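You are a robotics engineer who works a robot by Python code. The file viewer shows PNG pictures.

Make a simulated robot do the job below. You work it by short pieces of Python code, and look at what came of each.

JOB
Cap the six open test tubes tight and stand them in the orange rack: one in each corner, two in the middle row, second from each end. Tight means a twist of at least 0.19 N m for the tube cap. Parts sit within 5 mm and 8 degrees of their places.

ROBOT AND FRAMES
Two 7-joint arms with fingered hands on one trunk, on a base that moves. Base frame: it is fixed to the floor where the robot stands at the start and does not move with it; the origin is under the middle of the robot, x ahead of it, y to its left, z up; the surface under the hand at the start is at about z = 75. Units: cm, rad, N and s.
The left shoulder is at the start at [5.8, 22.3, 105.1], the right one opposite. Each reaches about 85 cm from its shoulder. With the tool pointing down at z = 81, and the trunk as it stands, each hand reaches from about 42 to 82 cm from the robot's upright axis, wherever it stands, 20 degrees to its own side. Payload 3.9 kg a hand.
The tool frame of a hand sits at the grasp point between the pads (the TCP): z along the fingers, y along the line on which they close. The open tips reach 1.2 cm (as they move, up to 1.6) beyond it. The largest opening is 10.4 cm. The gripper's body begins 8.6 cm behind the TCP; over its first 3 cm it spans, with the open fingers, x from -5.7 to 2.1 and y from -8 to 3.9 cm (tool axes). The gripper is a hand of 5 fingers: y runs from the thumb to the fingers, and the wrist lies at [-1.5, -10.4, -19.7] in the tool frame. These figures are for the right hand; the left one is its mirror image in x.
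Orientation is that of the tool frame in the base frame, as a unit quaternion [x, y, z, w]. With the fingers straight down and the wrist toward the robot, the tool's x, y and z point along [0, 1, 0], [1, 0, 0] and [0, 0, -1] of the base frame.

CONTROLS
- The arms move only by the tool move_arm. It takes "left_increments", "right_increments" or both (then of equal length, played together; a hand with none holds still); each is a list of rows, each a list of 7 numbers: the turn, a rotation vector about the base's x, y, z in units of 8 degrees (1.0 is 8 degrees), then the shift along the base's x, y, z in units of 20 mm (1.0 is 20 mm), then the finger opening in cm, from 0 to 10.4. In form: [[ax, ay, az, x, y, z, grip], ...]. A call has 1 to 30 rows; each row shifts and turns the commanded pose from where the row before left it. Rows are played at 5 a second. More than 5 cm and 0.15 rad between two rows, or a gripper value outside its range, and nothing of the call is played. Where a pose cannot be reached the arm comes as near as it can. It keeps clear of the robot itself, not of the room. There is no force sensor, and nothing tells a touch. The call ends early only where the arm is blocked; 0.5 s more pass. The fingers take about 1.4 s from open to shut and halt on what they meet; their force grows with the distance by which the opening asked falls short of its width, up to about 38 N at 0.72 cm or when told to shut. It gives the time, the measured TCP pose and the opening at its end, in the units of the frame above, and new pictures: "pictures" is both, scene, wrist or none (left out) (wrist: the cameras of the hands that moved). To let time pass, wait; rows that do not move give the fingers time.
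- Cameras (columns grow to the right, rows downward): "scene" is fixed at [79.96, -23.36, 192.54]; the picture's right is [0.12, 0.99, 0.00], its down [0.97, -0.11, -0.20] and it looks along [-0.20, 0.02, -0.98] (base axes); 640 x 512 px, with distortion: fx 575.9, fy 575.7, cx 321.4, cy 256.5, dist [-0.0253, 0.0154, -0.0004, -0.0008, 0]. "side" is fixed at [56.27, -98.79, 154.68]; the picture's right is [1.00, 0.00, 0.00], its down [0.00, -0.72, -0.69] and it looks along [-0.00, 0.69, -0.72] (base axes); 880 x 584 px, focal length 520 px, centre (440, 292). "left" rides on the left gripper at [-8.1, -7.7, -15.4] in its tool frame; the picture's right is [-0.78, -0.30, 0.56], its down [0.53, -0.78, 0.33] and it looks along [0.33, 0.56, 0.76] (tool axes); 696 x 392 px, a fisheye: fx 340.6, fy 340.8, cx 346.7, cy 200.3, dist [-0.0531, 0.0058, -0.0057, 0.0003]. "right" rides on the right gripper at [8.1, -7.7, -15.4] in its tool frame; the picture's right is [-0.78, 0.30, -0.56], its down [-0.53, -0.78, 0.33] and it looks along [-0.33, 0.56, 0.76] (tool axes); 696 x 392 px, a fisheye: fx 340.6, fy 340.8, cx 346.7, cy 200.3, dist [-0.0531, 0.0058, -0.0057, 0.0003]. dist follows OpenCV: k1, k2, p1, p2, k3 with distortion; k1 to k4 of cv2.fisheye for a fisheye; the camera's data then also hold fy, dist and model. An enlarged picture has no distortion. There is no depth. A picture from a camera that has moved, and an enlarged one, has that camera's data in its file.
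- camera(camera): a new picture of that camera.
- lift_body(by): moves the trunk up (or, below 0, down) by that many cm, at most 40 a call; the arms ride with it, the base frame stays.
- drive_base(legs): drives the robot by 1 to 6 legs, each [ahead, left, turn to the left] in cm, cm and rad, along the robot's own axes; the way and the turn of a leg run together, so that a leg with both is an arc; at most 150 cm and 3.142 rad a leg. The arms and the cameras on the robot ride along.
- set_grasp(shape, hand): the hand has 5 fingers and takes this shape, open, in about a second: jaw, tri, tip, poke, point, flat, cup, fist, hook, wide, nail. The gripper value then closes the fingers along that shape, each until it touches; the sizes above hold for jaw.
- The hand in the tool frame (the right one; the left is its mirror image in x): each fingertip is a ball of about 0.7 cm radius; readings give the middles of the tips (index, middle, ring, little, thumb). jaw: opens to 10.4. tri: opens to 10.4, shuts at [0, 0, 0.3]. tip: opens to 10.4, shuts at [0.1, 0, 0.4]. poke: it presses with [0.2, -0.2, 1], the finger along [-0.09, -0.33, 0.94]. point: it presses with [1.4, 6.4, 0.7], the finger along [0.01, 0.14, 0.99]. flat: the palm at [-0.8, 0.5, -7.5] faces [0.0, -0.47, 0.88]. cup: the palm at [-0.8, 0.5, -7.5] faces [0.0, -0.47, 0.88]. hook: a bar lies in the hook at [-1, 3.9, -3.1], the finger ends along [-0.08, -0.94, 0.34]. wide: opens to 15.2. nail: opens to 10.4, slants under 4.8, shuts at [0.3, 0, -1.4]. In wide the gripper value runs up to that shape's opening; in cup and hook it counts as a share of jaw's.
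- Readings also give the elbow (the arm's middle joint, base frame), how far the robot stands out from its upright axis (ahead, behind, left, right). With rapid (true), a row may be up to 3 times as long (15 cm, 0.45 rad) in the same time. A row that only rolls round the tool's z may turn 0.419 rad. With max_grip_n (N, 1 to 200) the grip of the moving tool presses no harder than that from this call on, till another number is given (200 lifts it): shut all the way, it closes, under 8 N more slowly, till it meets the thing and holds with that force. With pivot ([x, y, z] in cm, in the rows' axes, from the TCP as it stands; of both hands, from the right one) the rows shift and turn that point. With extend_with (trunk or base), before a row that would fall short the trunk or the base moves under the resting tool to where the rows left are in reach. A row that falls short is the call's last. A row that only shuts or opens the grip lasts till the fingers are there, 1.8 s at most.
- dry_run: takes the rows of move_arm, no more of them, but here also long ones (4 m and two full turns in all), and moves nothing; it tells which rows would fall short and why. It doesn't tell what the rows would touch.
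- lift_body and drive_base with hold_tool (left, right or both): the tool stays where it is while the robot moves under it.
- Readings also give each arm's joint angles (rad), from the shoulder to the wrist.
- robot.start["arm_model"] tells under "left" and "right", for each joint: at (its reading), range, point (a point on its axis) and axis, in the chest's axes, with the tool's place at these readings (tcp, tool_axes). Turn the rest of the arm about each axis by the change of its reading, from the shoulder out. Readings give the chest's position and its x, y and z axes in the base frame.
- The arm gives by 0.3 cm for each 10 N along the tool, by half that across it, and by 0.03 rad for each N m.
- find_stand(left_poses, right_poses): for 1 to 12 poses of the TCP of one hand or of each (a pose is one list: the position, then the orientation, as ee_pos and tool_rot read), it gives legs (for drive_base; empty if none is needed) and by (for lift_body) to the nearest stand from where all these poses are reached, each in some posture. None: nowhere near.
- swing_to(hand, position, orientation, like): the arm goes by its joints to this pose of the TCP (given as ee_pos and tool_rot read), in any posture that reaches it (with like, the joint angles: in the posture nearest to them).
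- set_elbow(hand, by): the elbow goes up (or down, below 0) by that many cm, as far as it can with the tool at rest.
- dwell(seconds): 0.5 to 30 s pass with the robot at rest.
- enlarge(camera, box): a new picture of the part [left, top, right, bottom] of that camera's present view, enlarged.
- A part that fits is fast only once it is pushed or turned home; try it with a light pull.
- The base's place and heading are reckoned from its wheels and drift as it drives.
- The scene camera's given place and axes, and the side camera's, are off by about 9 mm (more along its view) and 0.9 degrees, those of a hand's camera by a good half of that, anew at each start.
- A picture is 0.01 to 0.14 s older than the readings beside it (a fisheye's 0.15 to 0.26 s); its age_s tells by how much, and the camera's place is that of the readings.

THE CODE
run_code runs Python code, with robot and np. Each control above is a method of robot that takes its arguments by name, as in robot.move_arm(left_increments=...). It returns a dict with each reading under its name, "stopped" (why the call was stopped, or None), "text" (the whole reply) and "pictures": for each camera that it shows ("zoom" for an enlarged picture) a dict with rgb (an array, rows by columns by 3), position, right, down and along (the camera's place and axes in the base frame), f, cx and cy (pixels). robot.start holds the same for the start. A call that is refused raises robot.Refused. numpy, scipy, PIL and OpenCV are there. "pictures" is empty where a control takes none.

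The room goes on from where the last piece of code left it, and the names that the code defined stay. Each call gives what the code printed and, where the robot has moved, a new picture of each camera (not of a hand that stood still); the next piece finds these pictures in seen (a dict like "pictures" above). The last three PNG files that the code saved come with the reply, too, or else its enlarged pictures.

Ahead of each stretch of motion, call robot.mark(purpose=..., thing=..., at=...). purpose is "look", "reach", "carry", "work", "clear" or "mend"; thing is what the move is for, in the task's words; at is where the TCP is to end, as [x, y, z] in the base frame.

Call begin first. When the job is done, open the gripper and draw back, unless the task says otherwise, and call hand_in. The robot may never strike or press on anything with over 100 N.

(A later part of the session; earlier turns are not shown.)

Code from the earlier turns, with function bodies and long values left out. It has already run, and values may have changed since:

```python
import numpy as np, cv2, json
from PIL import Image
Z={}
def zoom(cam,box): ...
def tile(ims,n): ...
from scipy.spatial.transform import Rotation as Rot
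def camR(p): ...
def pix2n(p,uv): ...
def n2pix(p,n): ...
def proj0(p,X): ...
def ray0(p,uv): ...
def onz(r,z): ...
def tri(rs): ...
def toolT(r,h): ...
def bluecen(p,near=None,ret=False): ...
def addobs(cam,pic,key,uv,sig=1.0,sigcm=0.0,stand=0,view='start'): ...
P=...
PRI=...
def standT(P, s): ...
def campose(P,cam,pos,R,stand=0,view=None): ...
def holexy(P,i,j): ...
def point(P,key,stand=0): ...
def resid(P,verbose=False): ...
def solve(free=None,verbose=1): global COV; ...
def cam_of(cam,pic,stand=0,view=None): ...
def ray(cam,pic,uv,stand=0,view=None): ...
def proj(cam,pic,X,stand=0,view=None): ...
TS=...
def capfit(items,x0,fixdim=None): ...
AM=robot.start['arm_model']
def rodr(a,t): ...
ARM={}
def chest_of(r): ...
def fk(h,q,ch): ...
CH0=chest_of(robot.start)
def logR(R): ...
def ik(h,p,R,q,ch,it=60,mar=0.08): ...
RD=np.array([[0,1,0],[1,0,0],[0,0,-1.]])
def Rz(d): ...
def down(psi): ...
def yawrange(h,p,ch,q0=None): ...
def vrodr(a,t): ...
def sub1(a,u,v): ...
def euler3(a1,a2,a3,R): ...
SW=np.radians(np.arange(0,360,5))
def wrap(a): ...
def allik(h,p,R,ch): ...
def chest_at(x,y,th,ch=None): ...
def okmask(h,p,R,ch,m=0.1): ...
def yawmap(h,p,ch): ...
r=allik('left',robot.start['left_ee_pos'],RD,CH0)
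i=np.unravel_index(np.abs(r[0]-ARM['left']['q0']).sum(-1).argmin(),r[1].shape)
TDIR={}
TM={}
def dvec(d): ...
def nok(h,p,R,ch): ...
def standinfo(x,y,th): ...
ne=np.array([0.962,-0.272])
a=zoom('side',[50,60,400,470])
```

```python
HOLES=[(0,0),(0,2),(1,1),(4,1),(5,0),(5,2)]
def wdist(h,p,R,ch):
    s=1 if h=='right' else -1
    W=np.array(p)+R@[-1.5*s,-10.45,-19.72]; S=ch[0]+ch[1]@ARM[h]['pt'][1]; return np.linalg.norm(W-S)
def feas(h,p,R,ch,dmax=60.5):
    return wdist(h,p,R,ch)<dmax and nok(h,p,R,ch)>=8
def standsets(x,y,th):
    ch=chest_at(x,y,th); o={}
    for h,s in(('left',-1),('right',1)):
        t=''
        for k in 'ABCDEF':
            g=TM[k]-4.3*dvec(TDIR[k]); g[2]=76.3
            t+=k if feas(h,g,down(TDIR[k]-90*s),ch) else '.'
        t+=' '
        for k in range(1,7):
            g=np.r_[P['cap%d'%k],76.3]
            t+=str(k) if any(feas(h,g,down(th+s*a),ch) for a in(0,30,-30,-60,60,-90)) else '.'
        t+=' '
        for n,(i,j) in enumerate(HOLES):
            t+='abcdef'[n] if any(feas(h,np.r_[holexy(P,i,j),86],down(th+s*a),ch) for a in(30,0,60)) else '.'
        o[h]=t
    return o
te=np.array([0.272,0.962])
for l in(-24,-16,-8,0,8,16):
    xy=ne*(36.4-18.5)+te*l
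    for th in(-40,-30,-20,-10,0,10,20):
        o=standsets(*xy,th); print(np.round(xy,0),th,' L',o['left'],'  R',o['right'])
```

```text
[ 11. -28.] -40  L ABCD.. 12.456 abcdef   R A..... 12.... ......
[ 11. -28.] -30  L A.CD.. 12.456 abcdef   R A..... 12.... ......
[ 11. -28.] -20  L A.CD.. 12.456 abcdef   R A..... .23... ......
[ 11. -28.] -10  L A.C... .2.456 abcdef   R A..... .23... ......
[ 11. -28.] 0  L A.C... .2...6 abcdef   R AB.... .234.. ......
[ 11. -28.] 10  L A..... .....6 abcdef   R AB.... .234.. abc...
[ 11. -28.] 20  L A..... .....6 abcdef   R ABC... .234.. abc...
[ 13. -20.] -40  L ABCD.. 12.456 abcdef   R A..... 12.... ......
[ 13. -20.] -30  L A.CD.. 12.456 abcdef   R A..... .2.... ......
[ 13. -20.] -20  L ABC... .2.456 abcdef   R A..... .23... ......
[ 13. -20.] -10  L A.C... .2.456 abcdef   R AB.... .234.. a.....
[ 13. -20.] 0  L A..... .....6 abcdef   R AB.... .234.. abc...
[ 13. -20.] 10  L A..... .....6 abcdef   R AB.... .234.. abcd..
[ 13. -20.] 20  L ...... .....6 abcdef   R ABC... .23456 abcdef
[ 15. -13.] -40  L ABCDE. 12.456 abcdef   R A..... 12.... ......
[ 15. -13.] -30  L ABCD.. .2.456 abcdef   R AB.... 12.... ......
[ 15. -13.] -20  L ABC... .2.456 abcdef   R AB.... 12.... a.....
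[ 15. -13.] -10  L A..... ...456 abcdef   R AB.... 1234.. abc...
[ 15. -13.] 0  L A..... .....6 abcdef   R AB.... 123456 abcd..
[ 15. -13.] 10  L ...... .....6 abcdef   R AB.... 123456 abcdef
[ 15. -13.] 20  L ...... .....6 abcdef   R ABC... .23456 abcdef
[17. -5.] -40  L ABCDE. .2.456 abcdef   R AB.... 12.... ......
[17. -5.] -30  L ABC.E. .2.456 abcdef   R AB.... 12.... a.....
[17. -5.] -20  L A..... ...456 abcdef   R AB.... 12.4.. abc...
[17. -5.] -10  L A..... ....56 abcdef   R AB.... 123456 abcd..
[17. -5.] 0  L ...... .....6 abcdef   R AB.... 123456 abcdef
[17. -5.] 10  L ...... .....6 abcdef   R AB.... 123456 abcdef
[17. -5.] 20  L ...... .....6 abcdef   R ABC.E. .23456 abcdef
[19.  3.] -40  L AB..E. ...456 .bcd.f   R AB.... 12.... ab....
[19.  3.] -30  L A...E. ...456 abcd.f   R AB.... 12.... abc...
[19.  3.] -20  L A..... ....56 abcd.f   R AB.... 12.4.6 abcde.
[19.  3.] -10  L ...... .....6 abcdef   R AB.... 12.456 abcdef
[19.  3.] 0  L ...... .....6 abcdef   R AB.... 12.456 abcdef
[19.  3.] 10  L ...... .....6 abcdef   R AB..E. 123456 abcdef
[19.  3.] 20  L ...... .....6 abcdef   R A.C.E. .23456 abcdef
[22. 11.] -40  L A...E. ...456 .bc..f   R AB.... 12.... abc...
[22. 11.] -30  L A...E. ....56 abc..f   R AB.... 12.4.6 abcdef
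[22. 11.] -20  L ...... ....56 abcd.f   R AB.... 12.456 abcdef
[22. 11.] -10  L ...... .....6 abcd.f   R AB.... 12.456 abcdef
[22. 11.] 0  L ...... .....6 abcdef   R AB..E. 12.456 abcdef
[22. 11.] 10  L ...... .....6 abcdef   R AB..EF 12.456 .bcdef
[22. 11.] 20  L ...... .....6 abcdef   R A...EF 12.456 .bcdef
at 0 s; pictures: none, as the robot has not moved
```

```python
GD=4.2
def tubegrasp(k,h,z=76.3):
    g=TM[k]-GD*dvec(TDIR[k]); g[2]=z
    return g,down(TDIR[k]-(90 if h=='right' else -90))
def bestyaw(h,p,ch,th,rng=(-60,-30,0,30,60)):
    s=1 if h=='right' else -1
    return min((wdist(h,p,down(th+s*a),ch),th+s*a) for a in rng)
def search(cost,ls,ths,edge=18):
    o=[]
    for l in ls:
        for th in ths:
            xy=ne*(36.4-edge)+te*l; c=cost(chest_at(*xy,th),th); o.append((max(c),l,th,np.round(xy,1),np.round(c,1)))
    o.sort(key=lambda a:a[0])
    for a in o[:4]: print(a)
cp=lambda k:np.r_[P['cap%d'%k],76.3]
hp=lambda n:np.r_[holexy(P,*HOLES[n]),86]
search(lambda ch,th:[wdist('left',*tubegrasp('D','left'),ch),wdist('left',*tubegrasp('C','left'),ch),bestyaw('right',cp(3),ch,th)[0]],range(-36,-10,2),range(-36,0,2))
search(lambda ch,th:[wdist('left',*tubegrasp('A','left'),ch),wdist('right',*tubegrasp('B','right'),ch)]+[bestyaw('left',cp(k),ch,th)[0] for k in(4,5)]+[bestyaw('right',hp(n),ch,th)[0] for n in(0,1,2)],range(-12,12,2),range(-36,0,2))
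search(lambda ch,th:[wdist('right',*tubegrasp(k,'right'),ch) for k in 'EF']+[bestyaw('left',cp(6),ch,th)[0]],range(6,30,2),range(-10,20,2))
# tube-hand upright poses: heading al of tool z (robot frame)
def upright(h,al):
    z=dvec(al); x=np.array([0,0,1. if h=='right' else -1.]); return np.c_[x,np.cross(z,x),z]
for x in(42,48,54):
  for y in(-10,0,10):
    for z in(86,92):
        t=[]
        for al in(-45,-60,-75,-90,-105,-120,-135):
            r=okmask('left',[x,y,z],upright('left',al),CH0); t.append(0 if r is None else int(r[0].any((0,1)).sum()))
        print(x,y,z,t,yawmap('right',[x,y,z+4.5],CH0))
```

```text
(np.float64(59.2754075580702), -24, -22, array([ 11.2, -28.1]), array([58.9, 48.9, 59.3]))
(np.float64(59.30453924538636), -26, -22, array([ 10.6, -30. ]), array([58.9, 48.2, 59.3]))
(np.float64(59.31369935557115), -22, -22, array([ 11.7, -26.2]), array([58.9, 49.7, 59.3]))
(np.float64(59.40099521927065), -28, -22, array([ 10.1, -31.9]), array([58.9, 47.5, 59.4]))
(np.float64(52.262897880959365), 0, -36, array([17.7, -5. ]), array([45. , 49.8, 51.7, 48.3, 45.9, 52.3, 50.4]))
(np.float64(52.467151843616804), 0, -34, array([17.7, -5. ]), array([45.8, 49.1, 52.5, 49.1, 45.4, 51.7, 49.9]))
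(np.float64(52.509415967288085), 2, -36, array([18.2, -3.1]), array([46.2, 48.9, 52.5, 48.8, 44.6, 51. , 49. ]))
(np.float64(52.5427768031647), -2, -32, array([17.2, -6.9]), array([45.4, 49.4, 52.5, 49.6, 46.3, 52.5, 50.9]))
(np.float64(52.665291964733534), 24, 12, array([24.2, 18.1]), array([52.5, 52.7, 52.1]))
(np.float64(52.7452943472967), 26, 12, array([24.8, 20. ]), array([52.4, 51.5, 52.7]))
(np.float64(52.78135682099461), 24, 14, array([24.2, 18.1]), array([51.9, 51.9, 52.8]))
(np.float64(52.88857965862092), 22, 16, array([23.7, 16.2]), array([51.4, 52.3, 52.9]))
42 -10 86 [2, 13, 12, 13, 13, 13, 16] ['|4332.1|134455|566777|766544|4332.1', '|433333|334455|5667.2|776654|433333']
42 -10 92 [1, 18, 15, 15, 15, 15, 15] ['|2221.1|233344|556676|665543|2221.1', '|322222|233344|5566.2|766654|322222']
42 0 86 [4, 11, 11, 12, 13, 13, 14] ['|3322..|233334|677888|776554|3322..', '|543333|333334|677871|887766|543333']
42 0 92 [0, 0, 0, 12, 13, 13, 14] ['|221...|222245|567787|765543|221...', '|432222|222245|567772|587765|432222']
42 10 86 [0, 11, 11, 11, 13, 14, 14] ['|31....|..1234|567899|887654|31....', '|41....|..1234|567893|599876|41....']
42 10 92 [0, 0, 0, 17, 18, 17, 13] ['|2.....|..1233|457888|876643|2.....', '|3.....|..1233|457882|488876|3.....']
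48 -10 86 [11, 13, 14, 13, 15, 15, 17] ['|321..1|334445|667777|765543|321..1', '|322222|334445|667617|776654|322222']
48 -10 92 [12, 18, 16, 14, 16, 16, 17] ['|1...12|234455|666777|665432|1...12', '|21.112|234455|666715|776543|21.112']
48 0 86 [10, 12, 12, 13, 13, 14, 16] ['|211..2|234445|678888|776543|211..2', '|321112|234445|678843|887765|321112']
48 0 92 [12, 14, 13, 13, 14, 15, 15] ['|.....1|223345|677887|765532|.....1', '|1....1|223345|677843|887754|1....1']
48 10 86 [11, 12, 12, 12, 14, 14, 16] ['|......|..1345|679999|887653|......', '|......|..1345|679973|999873|......']
48 10 92 [0, 12, 16, 17, 15, 13, 16] ['|......|...344|567998|87654.|......', '|......|...344|567963|99876.|......']
54 -10 86 [16, 15, 14, 15, 15, 18, 28] ['|....12|334455|778888|765431|....12', '|....12|334455|777428|876542|....12']
54 -10 92 [17, 17, 17, 15, 17, 17, 26] ['|.....1|234455|677877|66531.|.....1', '|.....1|234455|677328|77652.|.....1']
54 0 86 [14, 13, 14, 14, 15, 17, 22] ['|......|234556|789998|87653.|......', '|......|234556|789729|98764.|......']
54 0 92 [16, 14, 14, 14, 15, 15, 24] ['|......|134445|788998|76541.|......', '|......|134445|788719|88762.|......']
54 10 86 [12, 13, 12, 14, 15, 16, 27] ['|......|...346|899999|887...|......', '|......|...346|899817|999...|......']
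54 10 92 [13, 13, 15, 15, 14, 16, 25] ['|......|...246|789999|876...|......', '|......|...246|789816|998...|......']
at 0 s; pictures: none, as the robot has not moved
```

```python
def ony(r,y): o,d=r; return o+d*(y-o[1])/d[1]
for nm,uv,y in[('hip centre',(252,264),-8),('hip front',(300,245),-8),('hip front far',(332,185),8),('chest low front',(300,212),-8),('chest front',(345,118),0),('strut foot',(430,345),13)]:
    print(nm,ony(ray('side',a,uv),y))
print(robot.find_stand(left_poses=[list(tubegrasp(k,'left')[0])+list(Rot.from_matrix(tubegrasp(k,'left')[1]).as_quat()) for k in 'DC'],right_poses=[list(cp(3))+list(Rot.from_matrix(down(-20)).as_quat())])['text'])
ch=chest_at(11.7,-26.2,-22)
print(nok('left',*tubegrasp('D','left'),ch),nok('left',*tubegrasp('C','left'),ch),[(a,round(wdist('right',cp(3),down(a),ch),1),nok('right',cp(3),down(a),ch)) for a in(-50,-35,-22,-10,5)])
c2=zoom('side',[120,130,260,290])
```

```text
hip centre [-5.627 -8.    73.797]
hip front [ 3.493 -8.    77.83 ]
hip front far [ 4.109  8.    77.802]
chest low front [ 5.612 -8.    84.357]
chest front [13.47   0.    95.564]
strut foot [10.964 13.    30.921]
legs: [[15.0, -30.0, 0.0], [0.0, 0.0, -0.262]]
by: -10.0
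28 22 [(-50, np.float64(60.4), 29), (-35, np.float64(59.5), 29), (-22, np.float64(59.3), 29), (-10, np.float64(59.7), 28), (5, np.float64(61.0), 28)]
at 0 s; pictures: scene, side, 048_zoom.png
```

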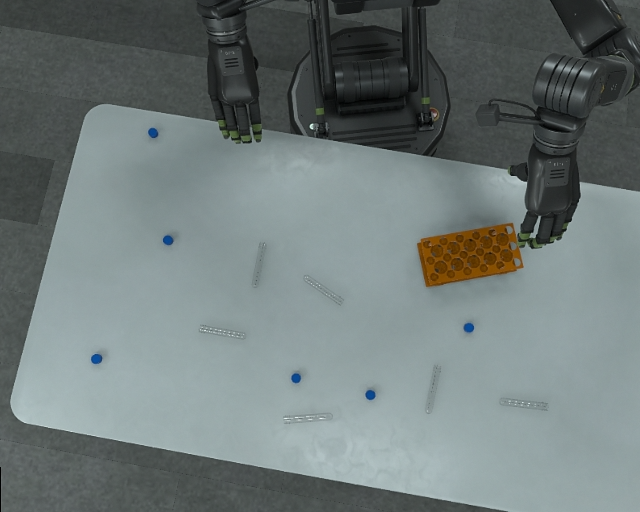

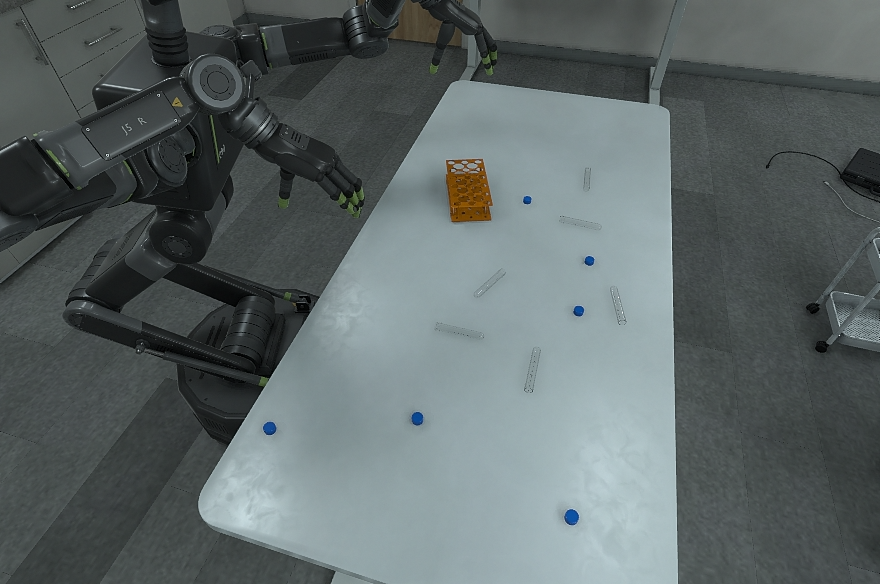

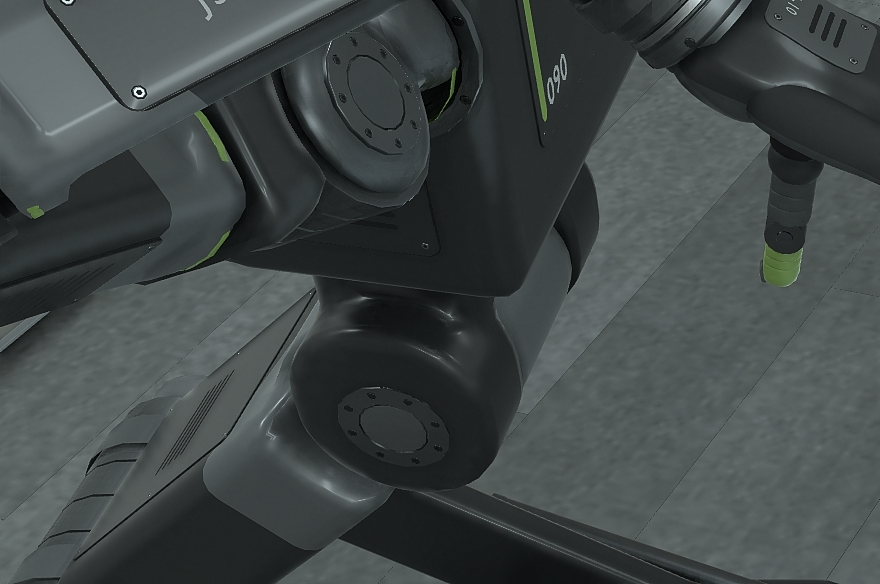

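```python
LAST=robot.start
def show(r,hs=('left','right')):
    print('t',r['time'],'stopped',r['stopped'],'base',r['robot x, y, heading'])
    for h in hs:
        if h+'_ee_pos' in r: print(h,r[h+'_ee_pos'],r[h+'_tool_rot'],'grip',r[h+'_grip_width'],'q',r[h+'_joint angles'],'el',r[h+'_elbow'],'\n   tips',r[h+'_fingertips'])
def drive_to(x,y,thdeg,**kw):
    global LAST
    x0,y0,t0=LAST['robot x, y, heading']; dt=np.radians(thdeg)-t0
    d=Rz(-np.degrees(t0+dt/2))@np.array([x-x0,y-y0,0]); k=1 if abs(dt)<1e-6 else (dt/2)/np.sin(dt/2)
    LAST=robot.drive_base(legs=[[float(d[0]*k),float(d[1]*k),float(dt)]],**kw); return LAST
g,Rg=tubegrasp('D','left')
robot.mark(purpose='reach',thing='test tube and cap',at=[float(v) for v in g])
r=drive_to(14.2,-24.8,-22); show(r)
r=LAST=robot.set_grasp(shape='tri',hand='right'); show(r,['right']); print(r['text'])
```

```text
t 2.6 stopped None base [14.01, -24.14, -0.391]
left [72.89, -38.43, 106.93] [0.833, 0.554, 0.0, -0.002] grip 10.37 q [1.744, 0.307, -0.831, 1.461, 0.862, -1.922, 0.787] el [60.33, -10.78, 106.61] 
   tips [[-0.55, 5.78, 0.24], [1.11, 5.86, 0.44], [2.79, 6.03, -0.03], [4.3, 5.68, -1.95], [0.0, -5.91, 0.23]]
right [35.66, -67.14, 103.56] [0.832, 0.555, 0.0, 0.0] grip 10.38 q [0.494, 1.977, 0.239, 2.316, 1.796, -1.237, 0.82] el [-3.33, -74.05, 118.54] 
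   tips [[0.6, 5.76, 0.3], [-1.08, 5.9, 0.43], [-2.75, 5.92, -0.09], [-4.29, 5.64, -1.87], [0.01, -5.89, 0.22]]
t 3.5 stopped None base [14.01, -24.14, -0.389]
right [35.67, -67.19, 103.54] [0.832, 0.555, 0.0, 0.0] grip 10.21 q [0.494, 1.977, 0.239, 2.314, 1.794, -1.237, 0.82] el [-3.33, -74.05, 118.54] 
   tips [[0.8, 5.73, 0.34], [-0.9, 5.93, 0.39], [-2.35, -0.68, -5.25], [-3.68, -0.88, -5.71], [0.01, -5.89, 0.22]]
time: 3.5
left_ee_pos: [72.9, -38.48, 106.91]
left_tool_rot: [0.833, 0.554, 0.0, -0.002]
left_grip_width: 10.37
left_shape: jaw
left_fingertips: [[-0.55, 5.78, 0.24], [1.11, 5.86, 0.44], [2.79, 6.03, -0.03], [4.3, 5.68, -1.95], [0.0, -5.91, 0.23]]
left_joint angles: [1.744, 0.307, -0.831, 1.459, 0.862, -1.92, 0.787]
left_elbow: [60.33, -10.78, 106.61]
right_ee_pos: [35.67, -67.19, 103.54]
right_tool_rot: [0.832, 0.555, 0.0, 0.0]
right_grip_width: 10.21
right_shape: tri
right_fingertips: [[0.8, 5.73, 0.34], [-0.9, 5.93, 0.39], [-2.35, -0.68, -5.25], [-3.68, -0.88, -5.71], [0.01, -5.89, 0.22]]
right_joint angles: [0.494, 1.977, 0.239, 2.314, 1.794, -1.237, 0.82]
right_elbow: [-3.33, -74.05, 118.54]
trunk travel left (down, up): [-17.5, 21.6]
robot x, y, heading: [14.01, -24.14, -0.389]
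stands out: [67.3, 42.4, 38.5, 60.3]
chest position: [15.89, -25.38, 105.67]
chest axes: [[0.9099, -0.3794, -0.1678], [0.3851, 0.9229, 0.0013], [0.1544, -0.0658, 0.9858]]
at 4 s; pictures: scene, right, left, side
```

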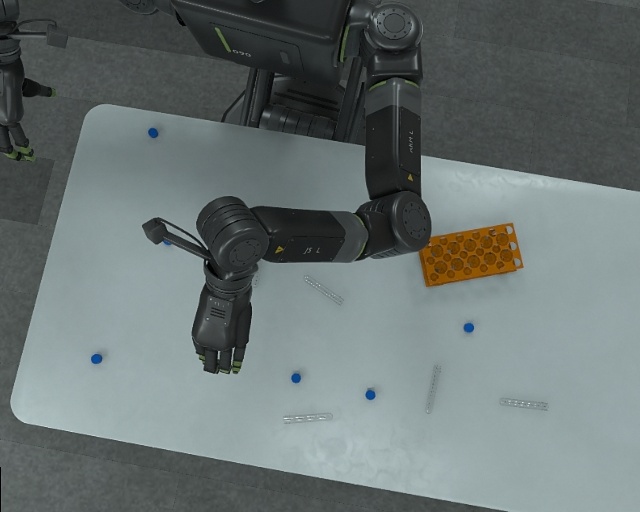

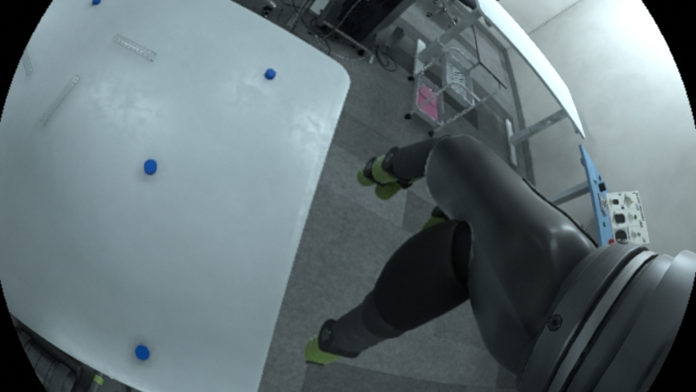

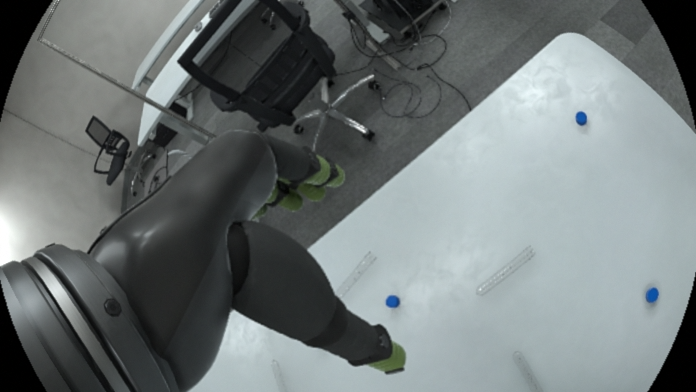

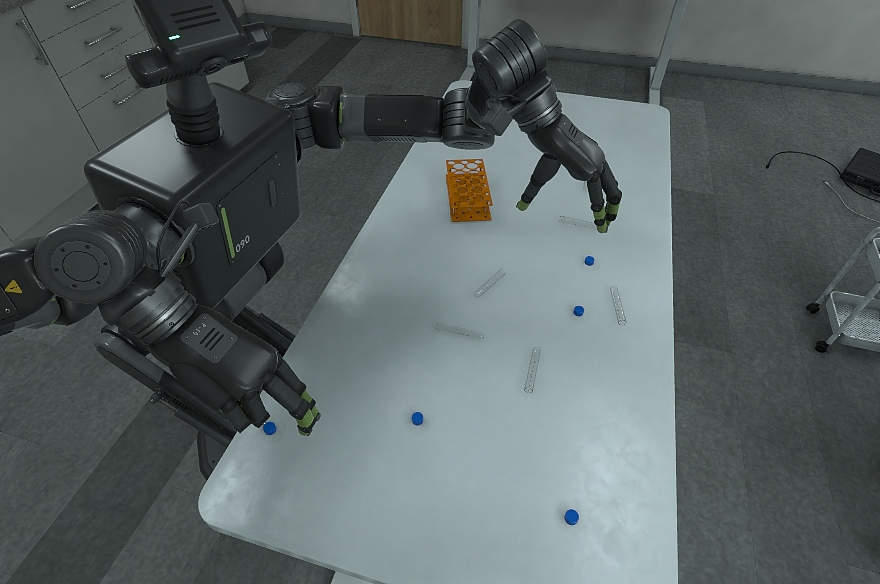

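```python
STAND=1
P['stand1']=np.zeros(3); PRI['stand1']=(0,[1.5,1.5,0.02])
CAPR,CAPH=0.97,1.10
CAPS_LEFT=[1,2,3,4,5,6]
def cylpts(c,ax,r,h,n=72):
    ax=np.array(ax,float)/np.linalg.norm(ax); u=np.cross(ax,[0.3,1,0.1]); u/=np.linalg.norm(u); v=np.cross(ax,u)
    t=np.linspace(0,2*np.pi,n,endpoint=False); ring=r*(np.cos(t)[:,None]*u+np.sin(t)[:,None]*v)
    return np.vstack([c+ring+ax*h/2,c+ring-ax*h/2])
def hullinfo(uv):
    M=cv2.moments(cv2.convexHull(uv.astype(np.float32))); return np.array([M['m10'],M['m01']])/M['m00'],M['m00']
def zoom_at(cam,pic,X,half,stand=None,view=None):
    stand=STAND if stand is None else stand
    p,R=cam_of(cam,pic,stand,view)
    if ((X-p)@R)[2]<3: return None
    uv=proj(cam,pic,X,stand,view)[0]; H,W=pic['rgb'].shape[:2]
    if not(4<uv[0]<W-4 and 4<uv[1]<H-4): return None
    hw=half*(W/H if cam in('scene','side') else 1)
    l=np.clip(uv[0]-hw,0,W-2*hw); t=np.clip(uv[1]-half,0,H-2*half)
    return zoom(cam,[l,t,l+2*hw,t+2*half])
def addview(cam,view):
    k='v_%s_%s'%(cam,view)
    if k not in P: P[k]=np.zeros(6); PRI[k]=(0,[.0012]*3+[.04]*3)
def obs_caps(cam,view,pic=None,caps=None):
    pic=robot.camera(camera=cam)['pictures'][cam] if pic is None else pic
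    out={}
    for k in (CAPS_LEFT if caps is None else caps):
        X=point(P,('cap',k)); z=zoom_at(cam,pic,X,42)
        if z is None: continue
        pc=proj(cam,z,X,STAND)[0]; r=bluecen(z,pc,True)
        if r is None: continue
        mc,ma=hullinfo(proj(cam,z,cylpts(X,[0,0,1],CAPR,CAPH),STAND)); _,ar=hullinfo(r[1]); ar+=0.5*cv2.arcLength(cv2.convexHull(r[1].astype(np.float32)),True)
        ok=0.9<ar/ma<1.1 and np.linalg.norm(r[0]-mc)<150
        print(cam,'cap',k,'shift px',r[0]-mc,'area ratio %.3f'%(ar/ma),'used' if ok else 'skipped'); out[k]=z
        if ok: addobs(cam,z,('cap',k),r[0]+pc-mc,1.0,0.01,STAND,view); addview(cam,view)
    return out
addview('left','start');addview('right','start')
_=obs_caps('left','s1',seen['left']); _=obs_caps('right','s1',seen['right'])
solve()
ims=[]
for h,cam,half in(('left','side',40),('right','side',40),('left','scene',40)):
    p,R=toolT(LAST,h); tips=p+np.array(LAST[h+'_fingertips'])@R.T; Rs,ts=standT(P,1); tw=tips@Rs.T+ts
    z=zoom_at(cam,seen[cam],tw[[0,4]].mean(0) if cam=='side' else tw[0],half); Z['f1'+h+cam]=z; im=z['rgb'].copy()
    for X,uv in zip(tw,proj(cam,z,tw)):
        cv2.circle(im,tuple(int(round(a)) for a in uv),int(0.7*z['f']/((X-z['position'])@z['along'])),(255,0,0),1)
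    Image.fromarray(im).save('f%d.png'%len(ims)); ims.append(im)
```

```text
left cap 2 shift px [ 6.581 -0.612] area ratio 0.970 used
left cap 3 shift px [12.012 -6.824] area ratio 0.984 used
left cap 4 shift px [10.945 -5.459] area ratio 0.989 used
right cap 1 shift px [-12.661  12.915] area ratio 1.024 used
right cap 2 shift px [-5.058  8.62 ] area ratio 0.998 used
right cap 3 shift px [ 1.524 10.613] area ratio 0.960 used
cost 24.57547745481007 n 291
cam_scene [-0.016 -0.004 -0.008 -0.291  0.053 -2.131] +- [0.001 0.002 0.002 0.191 0.167 0.185]
cam_side [-0.012 -0.003  0.    -0.511 -0.284  1.363] +- [0.001 0.001 0.001 0.19  0.117 0.199]
cam_left [ 0.001 -0.004  0.009 -0.151  0.289  0.098] +- [0.002 0.002 0.002 0.085 0.089 0.091]
cam_right [-0.001 -0.008  0.003 -0.146  0.24  -0.923] +- [0.002 0.002 0.002 0.091 0.088 0.098]
rack [61.928  8.779  1.64 ] +- [0.065 0.077 0.002]
rdim [ 3.42   3.421 79.876 75.638] +- [0.009 0.012 0.108 0.118]
zcap [75.677] +- [0.118]
cap1 [ 27.123 -55.336] +- [0.11  0.123]
cap2 [ 51.563 -53.474] +- [0.097 0.104]
cap3 [ 74.739 -69.518] +- [0.14  0.134]
cap4 [ 82.894 -29.404] +- [0.102 0.079]
cap5 [ 87.818 -14.861] +- [0.103 0.08 ]
cap6 [76.651  6.938] +- [0.085 0.085]
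stand1 [0.03  0.098 0.004] +- [0.121 0.122 0.002]
at 4 s; pictures: f0.png, f1.png, f2.png
```

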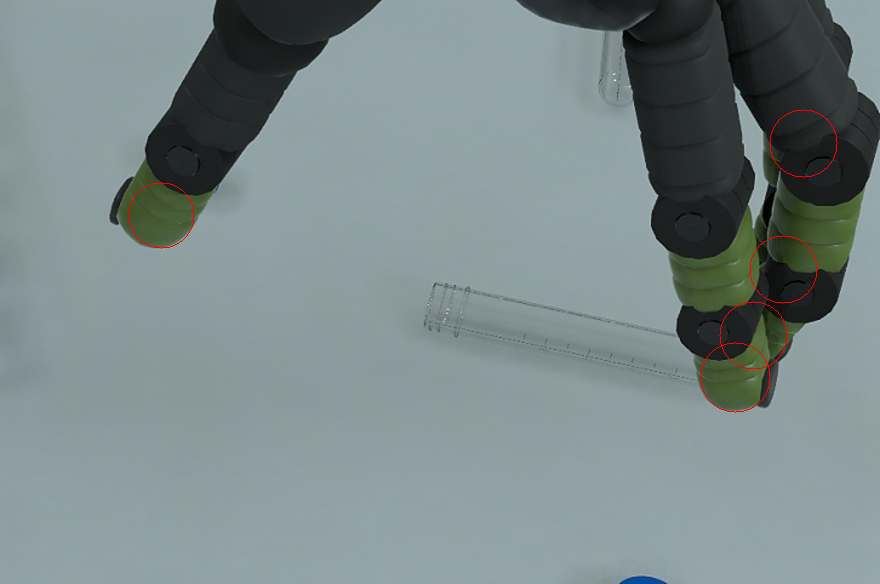

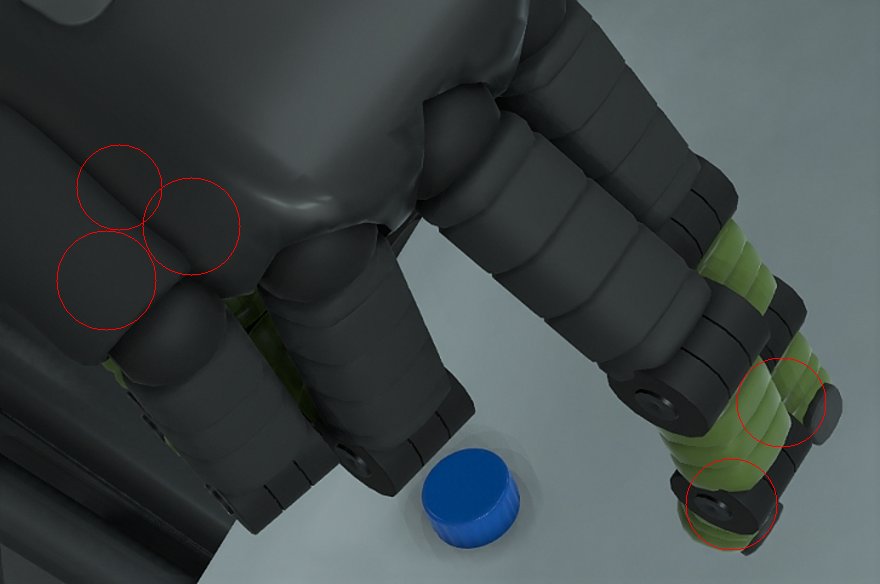

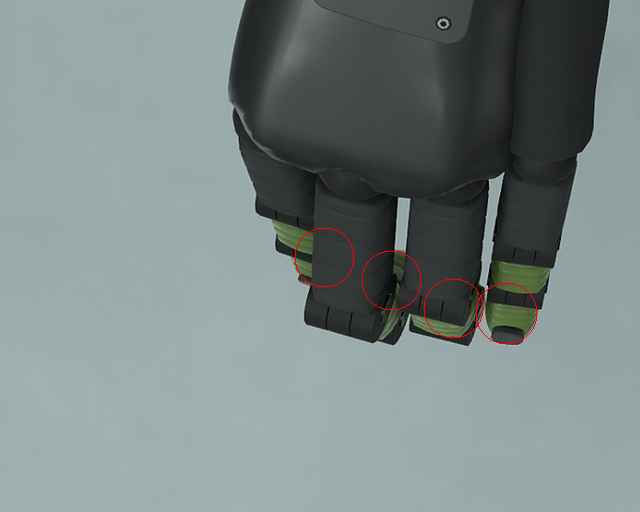

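```python
from scipy.spatial.transform import Slerp
CMD={};GRIP={'left':10.4,'right':10.4}
def sync(r=None,hs=('left','right')):
    for h in hs: CMD[h]=toolT(LAST if r is None else r,h)
def w2r(p,R=None):
    Rs,ts=standT(P,STAND); q=Rs.T@(np.array(p,float)-ts); return q if R is None else (q,Rs.T@R)
def r2w(p,R=None):
    Rs,ts=standT(P,STAND); q=Rs@np.array(p,float)+ts; return q if R is None else (q,Rs@R)
SUB=10
def dense(start,g0,wps,v,w):
    """wps: (p,R,grip[,slow]) ; returns arrays sampled at SUB per row"""
    ps=[start[0]];qs=[Rot.from_matrix(start[1]).as_quat()];gs=[g0];p0,R0=start
    for wp in wps:
        p1=p0 if wp[0] is None else np.array(wp[0],float); R1=R0 if wp[1] is None else wp[1]; g1=gs[-1] if wp[2] is None else wp[2]; ga=gs[-1]
        rv=Rot.from_matrix(R1@R0.T).as_rotvec()
        T=max(np.linalg.norm(p1-p0)/v,np.linalg.norm(rv)/w,abs(g1-ga)/1.4,wp[3] if len(wp)>3 else 0,0.1); n=int(np.ceil(T*SUB))
        for s in np.arange(1,n+1)/n:
            ps.append(p0+(p1-p0)*s); q=(Rot.from_rotvec(rv*s)*Rot.from_matrix(R0)).as_quat(); qs.append(q if q@qs[-1]>0 else -q); gs.append(ga+(g1-ga)*s)
        p0,R0=p1,R1
    return np.c_[ps,qs,gs]
def plan(tr,v=4.2,w=0.135,sm=2.0,stretch=True):
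    D={h:dense(CMD[h],GRIP[h],wps,v,w) for h,wps in tr.items()}; k=max(1,int(sm*SUB))
    for h in D:
        a=np.vstack([np.repeat(D[h][:1],k-1,0),D[h],np.repeat(D[h][-1:],k-1,0)])
        D[h]=np.stack([np.convolve(a[:,i],np.ones(k)/k,'valid') for i in range(8)],1)
    N=max(int(np.ceil((len(a)-1)/SUB-1e-9)) for a in D.values()); out={}
    for h,a in D.items():
        t=np.linspace(0,len(a)-1,N+1) if stretch else np.minimum(np.arange(N+1)*SUB,len(a)-1)
        b=np.stack([np.interp(t,np.arange(len(a)),a[:,i]) for i in range(8)],1)
        out[h]=[(x[:3],Rot.from_quat(x[3:7]).as_matrix(),float(np.clip(x[7],0,10.4))) for x in b]
    return out
def torows(poses):
    return [[float(x) for x in np.r_[Rot.from_matrix(b[1]@a[1].T).as_rotvec()/np.radians(8),(b[0]-a[0])/2,b[2]]] for a,b in zip(poses[:-1],poses[1:])]
def dry(pl):
    n=len(next(iter(pl.values())))-1; st=max(1,int(np.ceil(n/30))); idx=sorted(set(list(range(0,n+1,st))+[n]))
    if len(idx)>31: idx=[int(round(i)) for i in np.linspace(0,n,31)]
    r=robot.dry_run(**{h+'_increments':torows([ps[i] for i in idx]) for h,ps in pl.items()}); print('rows',n,'|',r['text'][:900]); return r
def play(pl,quiet=False,**kw):
    global LAST
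    n=len(next(iter(pl.values())))-1; nc=int(np.ceil(n/30)); cuts=[int(round(x)) for x in np.linspace(0,n,nc+1)]
    for a,b in zip(cuts[:-1],cuts[1:]):
        r=robot.move_arm(**{h+'_increments':torows(ps[a:b+1]) for h,ps in pl.items()},**kw); LAST=r
        for h,ps in pl.items(): CMD[h]=ps[b][:2]; GRIP[h]=ps[b][2]
        bad=r['stopped'] is not None
        for h in pl:
            p,R=toolT(r,h); e=p-CMD[h][0]; er=Rot.from_matrix(R@CMD[h][1].T).as_rotvec()
            if not quiet or bad: print('%s t=%.1f pos %s err %s rot err %s grip %.2f'%(h,r['time'],p,e,er,r[h+'_grip_width']))
            if np.linalg.norm(e)>1.0 or np.linalg.norm(er)>0.06: bad=True
        if bad: print(r['text']); raise RuntimeError('move fell short or stopped')
    return r
def mark(purpose,thing,at): robot.mark(purpose=purpose,thing=thing,at=[round(float(v),2) for v in at])
def tubegrasp(k,h,z=76.3):
    g=TM[k]-GD*dvec(TDIR[k]); g[2]=z
    return g,down(TDIR[k]-(90 if h=='right' else -90))
def retube():
    for k in 'ABCDEF':
        zz=P['zcap'][0]-CAPH/2+0.79
        m=onz(ray('scene',Z['t'+k+'_scene'],TS[k][0]),zz); b=onz(ray('scene',Z['t'+k+'_scene'],TS[k][1]),zz)
        v=m-b; TDIR[k]=np.degrees(np.arctan2(v[1],v[0])); TM[k]=m
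retube()
gl,Rl=w2r(*tubegrasp('D','left',80.8)); gr,Rr=w2r(np.r_[P['cap3'],80.8],down(-22))
mark('reach','test tube and cap',gl)
LAST=robot.set_grasp(shape='tri',hand='left'); sync()
pl=plan({'left':[(gl+[-2,-1,4],Rl,4.0),(gl,Rl,3.6)],'right':[(gr+[-3,0,4],Rr,4.0),(gr,Rr,3.8)]})
d=dry(pl)
```

```text
rows 13 | right hand would fall short: row 11, 12, 13 (row 11: joint 1, 2 at its end (1 is at the shoulder); short by 2.7 cm and 0.0 rad; another posture of the arm reaches the last pose; with extend_with the robot looks for a place from which the rows are in reach)
left fingertips at the last pose, as now bent (base frame): [[96.5, -29.4, 80.6], [96.7, -27.7, 80.5], [90.1, -25.9, 86.2], [89.9, -24.8, 86.6], [84.8, -28.2, 80.7]]
right fingertips at the last pose, as now bent (base frame): [[80.1, -71.0, 80.7], [79.6, -72.6, 80.6], [72.8, -71.6, 86.5], [72.3, -72.6, 87.1], [68.9, -67.3, 80.8]]
at 4 s; pictures: scene, side
```

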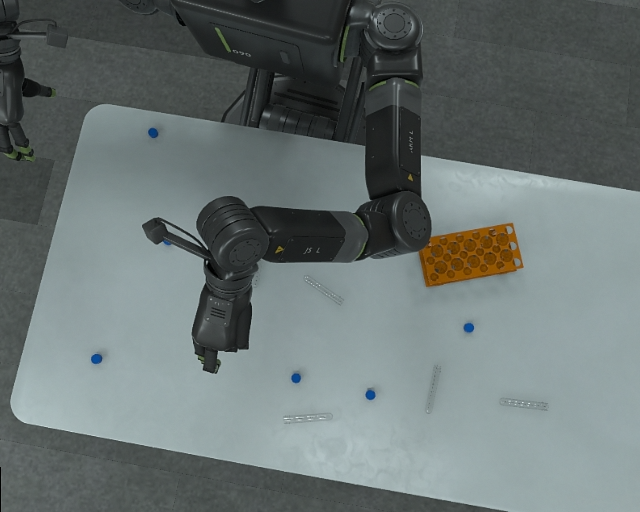

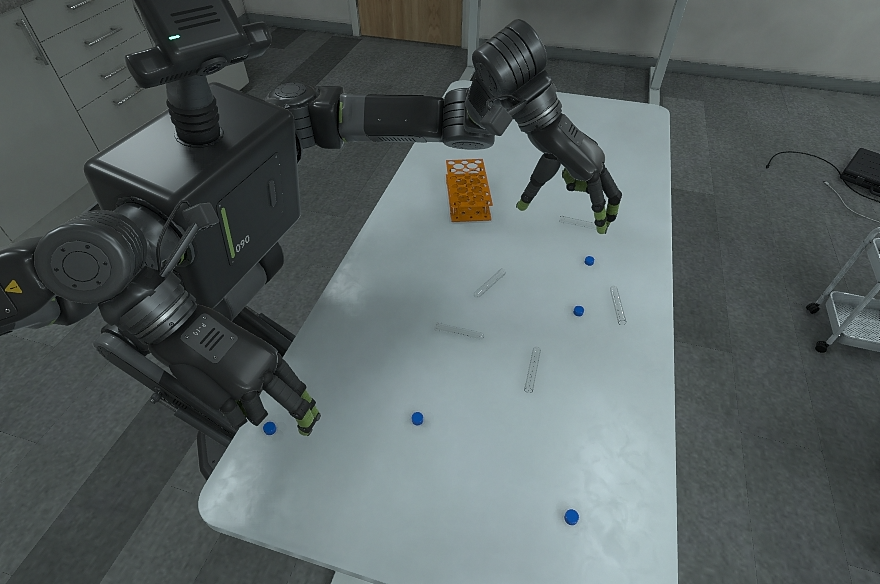

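```python
ch=chest_of(LAST)
def listq(h,p,R,ch,step=3,wb=(0,)):
    r=allik(h,p,R,ch); Q,mar,el=r
    for i in(0,1):
        for j in wb:
            for s in range(0,len(SW)//2,step):
                if mar[i,j,s]>0.05: print(i,j,int(np.degrees(SW[s])+.5),np.round(Q[i,j,s],2),'m %.2f'%mar[i,j,s],np.round(el[s],0))
print('hover'); listq('right',gr+[0,0,4],Rr,ch)
Rb=Rz(-22); bp=np.array([14.0,-24.1,0])
for psi in(120,60,0,-60):
    print('screw',psi); listq('right',bp+Rb@[50,0,91],down(-22+psi),ch)
for al in(-60,-75,-90,-110):
    print('upright',al); listq('left',bp+Rb@[50,0,87],upright('left',al-22),ch)
print('D'); listq('left',gl,Rl,ch)
```

```text
hover
0 0 0 [ 1.24 -0.04 -0.01  1.02 -0.03 -1.45  0.02] m 0.36 [ 39. -58.  91.]
0 0 15 [ 1.25  0.08 -0.24  1.02  0.18 -1.44  0.16] m 0.48 [ 38. -61.  92.]
0 0 30 [ 1.3   0.2  -0.48  1.02  0.39 -1.4   0.29] m 0.60 [ 36. -64.  93.]
0 0 45 [ 1.37  0.3  -0.73  1.02  0.59 -1.34  0.41] m 0.67 [ 35. -67.  95.]
0 0 60 [ 1.47  0.38 -0.99  1.02  0.79 -1.25  0.51] m 0.75 [ 35. -69.  98.]
0 0 75 [ 1.59  0.43 -1.27  1.02  0.98 -1.15  0.6 ] m 0.83 [ 34. -70. 101.]
0 0 90 [ 1.72  0.45 -1.56  1.02  1.17 -1.03  0.67] m 0.85 [ 34. -70. 105.]
0 0 105 [ 1.86  0.43 -1.85  1.02  1.37 -0.91  0.72] m 0.71 [ 34. -70. 108.]
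0 0 120 [ 1.98  0.38 -2.13  1.02  1.59 -0.77  0.74] m 0.43 [ 35. -69. 111.]
0 0 135 [ 2.08  0.3  -2.4   1.02  1.84 -0.64  0.71] m 0.17 [ 36. -67. 114.]
screw 120
0 0 45 [ 1.39  0.12 -0.74  1.27  1.57 -1.87 -1.02] m 0.13 [ 39. -62.  95.]
0 0 60 [ 1.51  0.22 -0.98  1.27  1.77 -1.71 -1.03] m 0.30 [ 38. -65.  99.]
0 0 75 [ 1.65  0.29 -1.23  1.27  1.97 -1.56 -1.08] m 0.45 [ 37. -67. 103.]
0 0 90 [ 1.8   0.32 -1.49  1.27  2.19 -1.42 -1.16] m 0.59 [ 37. -67. 107.]
0 0 105 [ 1.96  0.31 -1.75  1.27  2.42 -1.3  -1.27] m 0.45 [ 36. -67. 112.]
0 0 120 [ 2.11  0.27 -2.01  1.27  2.67 -1.21 -1.41] m 0.20 [ 36. -65. 116.]
screw 60
0 0 30 [ 1.12  0.08 -0.52  1.79  0.88 -1.84 -0.06] m 0.17 [ 36. -60.  88.]
0 0 45 [ 1.24  0.25 -0.71  1.79  1.06 -1.67  0.06] m 0.34 [ 35. -65.  91.]
0 0 60 [ 1.39  0.38 -0.93  1.79  1.22 -1.48  0.15] m 0.53 [ 34. -69.  96.]
0 0 75 [ 1.57  0.48 -1.18  1.79  1.36 -1.27  0.21] m 0.73 [ 33. -71. 101.]
0 0 90 [ 1.79  0.52 -1.46  1.79  1.5  -1.06  0.24] m 0.73 [ 32. -72. 107.]
0 0 105 [ 2.02  0.52 -1.75  1.79  1.66 -0.85  0.24] m 0.73 [ 31. -72. 113.]
0 0 120 [ 2.23  0.46 -2.02  1.79  1.86 -0.65  0.18] m 0.55 [ 31. -70. 118.]
0 0 135 [ 2.41  0.35 -2.27  1.79  2.16 -0.45  0.01] m 0.30 [ 30. -66. 123.]
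0 0 150 [ 2.55  0.21 -2.48  1.79  2.71 -0.31 -0.42] m 0.09 [ 30. -62. 127.]
screw 0
0 0 75 [ 1.55  0.26 -1.18  1.89  0.81 -1.87  1.33] m 0.14 [ 38. -66. 100.]
0 0 90 [ 1.75  0.32 -1.41  1.89  0.99 -1.69  1.47] m 0.31 [ 37. -67. 106.]
0 0 105 [ 1.97  0.33 -1.64  1.89  1.13 -1.5   1.58] m 0.51 [ 36. -67. 112.]
0 0 120 [ 2.18  0.29 -1.87  1.89  1.26 -1.3   1.66] m 0.63 [ 35. -65. 118.]
0 0 135 [ 2.37  0.21 -2.08  1.89  1.38 -1.08  1.72] m 0.49 [ 34. -62. 123.]
0 0 150 [ 2.54  0.09 -2.27  1.89  1.51 -0.87  1.75] m 0.30 [ 32. -58. 128.]
0 0 165 [ 2.68 -0.05 -2.44  1.89  1.65 -0.65  1.75] m 0.13 [ 31. -52. 131.]
screw -60
0 0 120 [ 2.09 -0.01 -1.81  1.49  1.54 -1.87  2.43] m 0.13 [ 40. -57. 116.]
0 0 135 [ 2.25 -0.07 -2.    1.49  1.72 -1.69  2.42] m 0.32 [ 39. -55. 120.]
0 0 150 [ 2.4  -0.15 -2.19  1.49  1.91 -1.51  2.37] m 0.25 [ 37. -51. 124.]
0 0 165 [ 2.53 -0.26 -2.36  1.49  2.11 -1.35  2.29] m 0.14 [ 36. -47. 126.]
upright -60
0 0 0 [ 0.08 -0.03 -0.34  2.17  0.11 -0.52  1.42] m 0.35 [26. -7. 72.]
0 0 15 [ 0.17  0.18 -0.48  2.17 -0.19 -0.53  1.9 ] m 0.35 [31. -2. 73.]
0 0 30 [ 0.29  0.37 -0.65  2.17 -0.44 -0.61  2.32] m 0.35 [37.  2. 74.]
0 0 45 [ 0.46  0.53 -0.87  2.17 -0.6  -0.73  2.65] m 0.35 [43.  4. 78.]
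0 0 60 [ 0.68  0.65 -1.13  2.17 -0.68 -0.87  2.92] m 0.08 [48.  5. 82.]
0 0 90 [ 1.25  0.7  -1.77  2.17 -0.69 -1.18 -2.93] m 0.07 [57.  3. 92.]
0 0 105 [ 1.52  0.63 -2.07  2.17 -0.64 -1.33 -2.74] m 0.27 [60. -0. 98.]
0 0 120 [ 1.73  0.49 -2.33  2.17 -0.57 -1.46 -2.54] m 0.24 [ 61.  -4. 103.]
upright -75
0 0 0 [ 0.16 -0.02 -0.16  2.09  0.81 -0.7   0.87] m 0.38 [29. -8. 72.]
0 0 15 [ 0.21  0.19 -0.31  2.09  0.69 -0.54  1.16] m 0.42 [33. -2. 73.]
0 0 30 [ 0.3   0.39 -0.48  2.09  0.42 -0.42  1.59] m 0.42 [38.  2. 75.]
0 0 45 [ 0.43  0.57 -0.69  2.09 -0.03 -0.37  2.2 ] m 0.42 [43.  6. 78.]
0 0 60 [ 0.63  0.72 -0.96  2.09 -0.46 -0.43  2.79] m 0.21 [47.  8. 83.]
0 0 90 [ 1.23  0.83 -1.67  2.09 -0.82 -0.72 -2.8 ] m 0.21 [56.  7. 93.]
0 0 105 [ 1.53  0.77 -2.04  2.09 -0.85 -0.9  -2.58] m 0.42 [58.  4. 99.]
0 0 120 [ 1.76  0.64 -2.33  2.09 -0.84 -1.07 -2.39] m 0.23 [ 60.   1. 104.]
upright -90
0 0 0 [ 0.28 -0.01 -0.05  1.95  1.18 -0.97  0.62] m 0.39 [33. -9. 73.]
0 0 15 [ 0.31  0.19 -0.21  1.95  1.24 -0.76  0.73] m 0.56 [36. -3. 73.]
0 0 30 [ 0.38  0.39 -0.39  1.95  1.29 -0.54  0.84] m 0.56 [40.  2. 76.]
0 0 45 [ 0.49  0.58 -0.6   1.95  1.29 -0.33  0.98] m 0.56 [44.  5. 79.]
0 0 60 [ 0.66  0.73 -0.86  1.95  1.02 -0.12  1.4 ] m 0.56 [48.  8. 83.]
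0 0 75 [ 0.92  0.84 -1.2   1.95 -1.08 -0.13 -2.64] m 0.36 [52.  9. 89.]
0 0 90 [ 1.23  0.87 -1.6   1.95 -1.29 -0.34 -2.29] m 0.56 [55.  8. 94.]
0 0 105 [ 1.54  0.83 -1.99  1.95 -1.29 -0.56 -2.14] m 0.56 [ 58.   6. 100.]
0 0 120 [ 1.78  0.71 -2.32  1.95 -1.24 -0.77 -2.04] m 0.24 [ 60.   3. 105.]
upright -110
0 0 0 [ 0.49  0.01  0.01  1.68  1.45 -1.3   0.45] m 0.41 [ 40. -11.  75.]
0 0 15 [ 0.51  0.19 -0.17  1.68  1.61 -1.1   0.46] m 0.60 [42. -5. 75.]
0 0 30 [ 0.56  0.37 -0.37  1.68  1.8  -0.9   0.43] m 0.78 [45. -1. 77.]
0 0 45 [ 0.66  0.54 -0.6   1.68  2.03 -0.71  0.33] m 0.83 [48.  3. 81.]
0 0 60 [ 0.81  0.68 -0.87  1.68  2.36 -0.55  0.13] m 0.50 [51.  5. 85.]
0 0 105 [ 1.55  0.78 -1.94  1.68 -2.35 -0.55 -1.07] m 0.51 [ 59.   5. 100.]
0 0 120 [ 1.77  0.68 -2.27  1.68 -2.02 -0.72 -1.27] m 0.30 [ 60.   2. 105.]
D
0 0 0 [ 1.15  0.02  0.01  1.06 -0.2  -1.43  0.3 ] m 0.42 [ 55. -16.  89.]
0 0 15 [ 1.17  0.15 -0.22  1.06  0.01 -1.44  0.44] m 0.55 [ 56. -13.  89.]
0 0 30 [ 1.21  0.27 -0.46  1.06  0.21 -1.42  0.58] m 0.58 [ 57. -10.  91.]
0 0 45 [ 1.28  0.37 -0.71  1.06  0.41 -1.38  0.71] m 0.63 [58. -7. 93.]
0 0 60 [ 1.39  0.45 -0.99  1.06  0.61 -1.31  0.83] m 0.69 [59. -5. 96.]
0 0 75 [ 1.52  0.51 -1.27  1.06  0.8  -1.23  0.94] m 0.78 [60. -4. 99.]
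0 0 90 [ 1.66  0.53 -1.58  1.06  0.99 -1.12  1.03] m 0.89 [ 61.  -4. 103.]
0 0 105 [ 1.8   0.51 -1.88  1.06  1.18 -1.    1.11] m 0.69 [ 61.  -4. 106.]
0 0 120 [ 1.93  0.45 -2.16  1.06  1.37 -0.87  1.16] m 0.40 [ 61.  -6. 110.]
0 0 135 [ 2.03  0.37 -2.44  1.06  1.58 -0.73  1.18] m 0.13 [ 60.  -8. 113.]
at 4 s; pictures: none, as the robot has not moved
```

```python
def pickq(h,p,R,ch,sw=80,i=0,j=0):
    Q,mar,el=allik(h,p,R,ch); return Q[i,j,int(round(sw/5))]
qa=np.array(LAST['right_joint angles']); qb=pickq('right',gr+[0,0,2],Rr,ch,80); print(qb)
for s in np.linspace(0,1,11):
    p,R,ps,_=fk('right',qa+(qb-qa)*s,ch); print(round(s,1),p.round(1),'z axis',R[:,2].round(2),'elbow',ps[3].round(0))
```

```text
[ 1.6    0.439 -1.371  1.017  1.024 -1.083  0.637]
0.0 [ 35.7 -67.1 103.8] z axis [ 0.  0. -1.] elbow [ -3. -74. 118.]
0.1 [ 37.9 -71.8 104. ] z axis [ 0.13  0.12 -0.98] elbow [ -3. -76. 113.]
0.2 [ 40.3 -76.1 102.5] z axis [ 0.22  0.23 -0.95] elbow [ -2. -77. 109.]
0.3 [ 43.3 -79.3  99.6] z axis [ 0.27  0.31 -0.91] elbow [  1. -79. 104.]
0.4 [ 47.2 -80.9  95.8] z axis [ 0.29  0.38 -0.88] elbow [  5. -79. 101.]
0.5 [ 51.8 -80.9  91.7] z axis [ 0.27  0.42 -0.87] elbow [  9. -79.  98.]
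0.6 [ 56.8 -79.4  87.9] z axis [ 0.22  0.43 -0.88] elbow [ 14. -79.  97.]
0.7 [ 61.7 -76.9  84.8] z axis [ 0.15  0.4  -0.9 ] elbow [ 20. -78.  96.]
0.8 [ 66.3 -74.1  82.7] z axis [ 0.08  0.32 -0.94] elbow [ 25. -76.  97.]
0.9 [ 70.6 -71.6  81.9] z axis [ 0.03  0.19 -0.98] elbow [ 30. -73.  99.]
1.0 [ 74.5 -69.7  82.8] z axis [-0.  0. -1.] elbow [ 34. -70. 101.]
at 4 s; pictures: none, as the robot has not moved
```

```python
mark('reach','cap',gr)
LAST=robot.swing_to(hand='right',position=[float(v) for v in gr+[0,0,3]],orientation=[float(v) for v in Rot.from_matrix(Rr).as_quat()],like=[float(v) for v in qb]); show(LAST,['right'])
if LAST['stopped'] is None:
    CMD['right']=(gr+[0,0,3],Rr)
    _=obs_caps('right','s1b')
    pl=plan({'left':[(gl+[-2,-1,4],Rl,4.0),(gl,Rl,3.6)],'right':[(gr,Rr,3.8)]})
    d=dry(pl)
    if 'short' not in d['text']:
        mark('reach','test tube',gl); r=play(pl); show(r)
```

```text
t 8.7 stopped None base [14.01, -24.14, -0.389]
right [74.41, -69.7, 83.76] [0.83, 0.558, 0.002, 0.0] grip 10.21 q [1.613, 0.45, -1.358, 1.045, 1.023, -1.107, 0.644] el [33.96, -70.36, 101.62] 
   tips [[0.8, 5.73, 0.34], [-0.9, 5.93, 0.39], [-2.48, -0.7, -5.56], [-3.67, -0.78, -6.12], [0.05, -5.96, 0.22]]
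right cap 3 shift px [ 8.071 -5.1  ] area ratio 0.983 used
rows 10 | every row is in reach
left fingertips at the last pose, as now bent (base frame): [[96.5, -29.4, 80.6], [96.7, -27.7, 80.5], [90.1, -25.8, 86.4], [90.1, -24.7, 87.1], [84.7, -28.1, 80.7]]
right fingertips at the last pose, as now bent (base frame): [[80.2, -71.1, 80.5], [79.6, -72.7, 80.4], [72.9, -71.7, 86.3], [72.3, -72.8, 86.9], [68.9, -67.4, 80.6]]
left t=12.1 pos [ 90.72 -28.43  81.03] err [-0.081  0.147  0.23 ] rot err [-0.001 -0.004 -0.001] grip 3.50
right t=12.1 pos [ 74.45 -69.67  80.85] err [-0.03   0.002  0.05 ] rot err [ 0.002 -0.003  0.001] grip 3.67
t 12.1 stopped None base [14.01, -24.14, -0.391]
left [90.72, -28.43, 81.03] [0.721, 0.693, 0.001, 0.002] grip 3.5 q [1.401, 0.483, -1.033, 1.094, 0.641, -1.314, 0.864] el [59.27, -4.3, 96.35] 
   tips [[-0.81, 2.53, 0.49], [0.91, 2.53, 0.43], [2.47, -0.76, -5.43], [3.73, -0.82, -6.21], [0.02, -2.56, 0.32]]
right [74.45, -69.67, 80.85] [0.83, 0.558, 0.002, 0.0] grip 3.67 q [1.576, 0.445, -1.391, 1.026, 1.012, -1.047, 0.658] el [34.21, -70.11, 100.67] 
   tips [[0.86, 2.6, 0.39], [-0.91, 2.68, 0.35], [-2.48, -0.7, -5.56], [-3.62, -0.77, -6.03], [-0.01, -2.7, 0.26]]
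at 12 s; pictures: scene, right, left, side, 068_zoom.png
```

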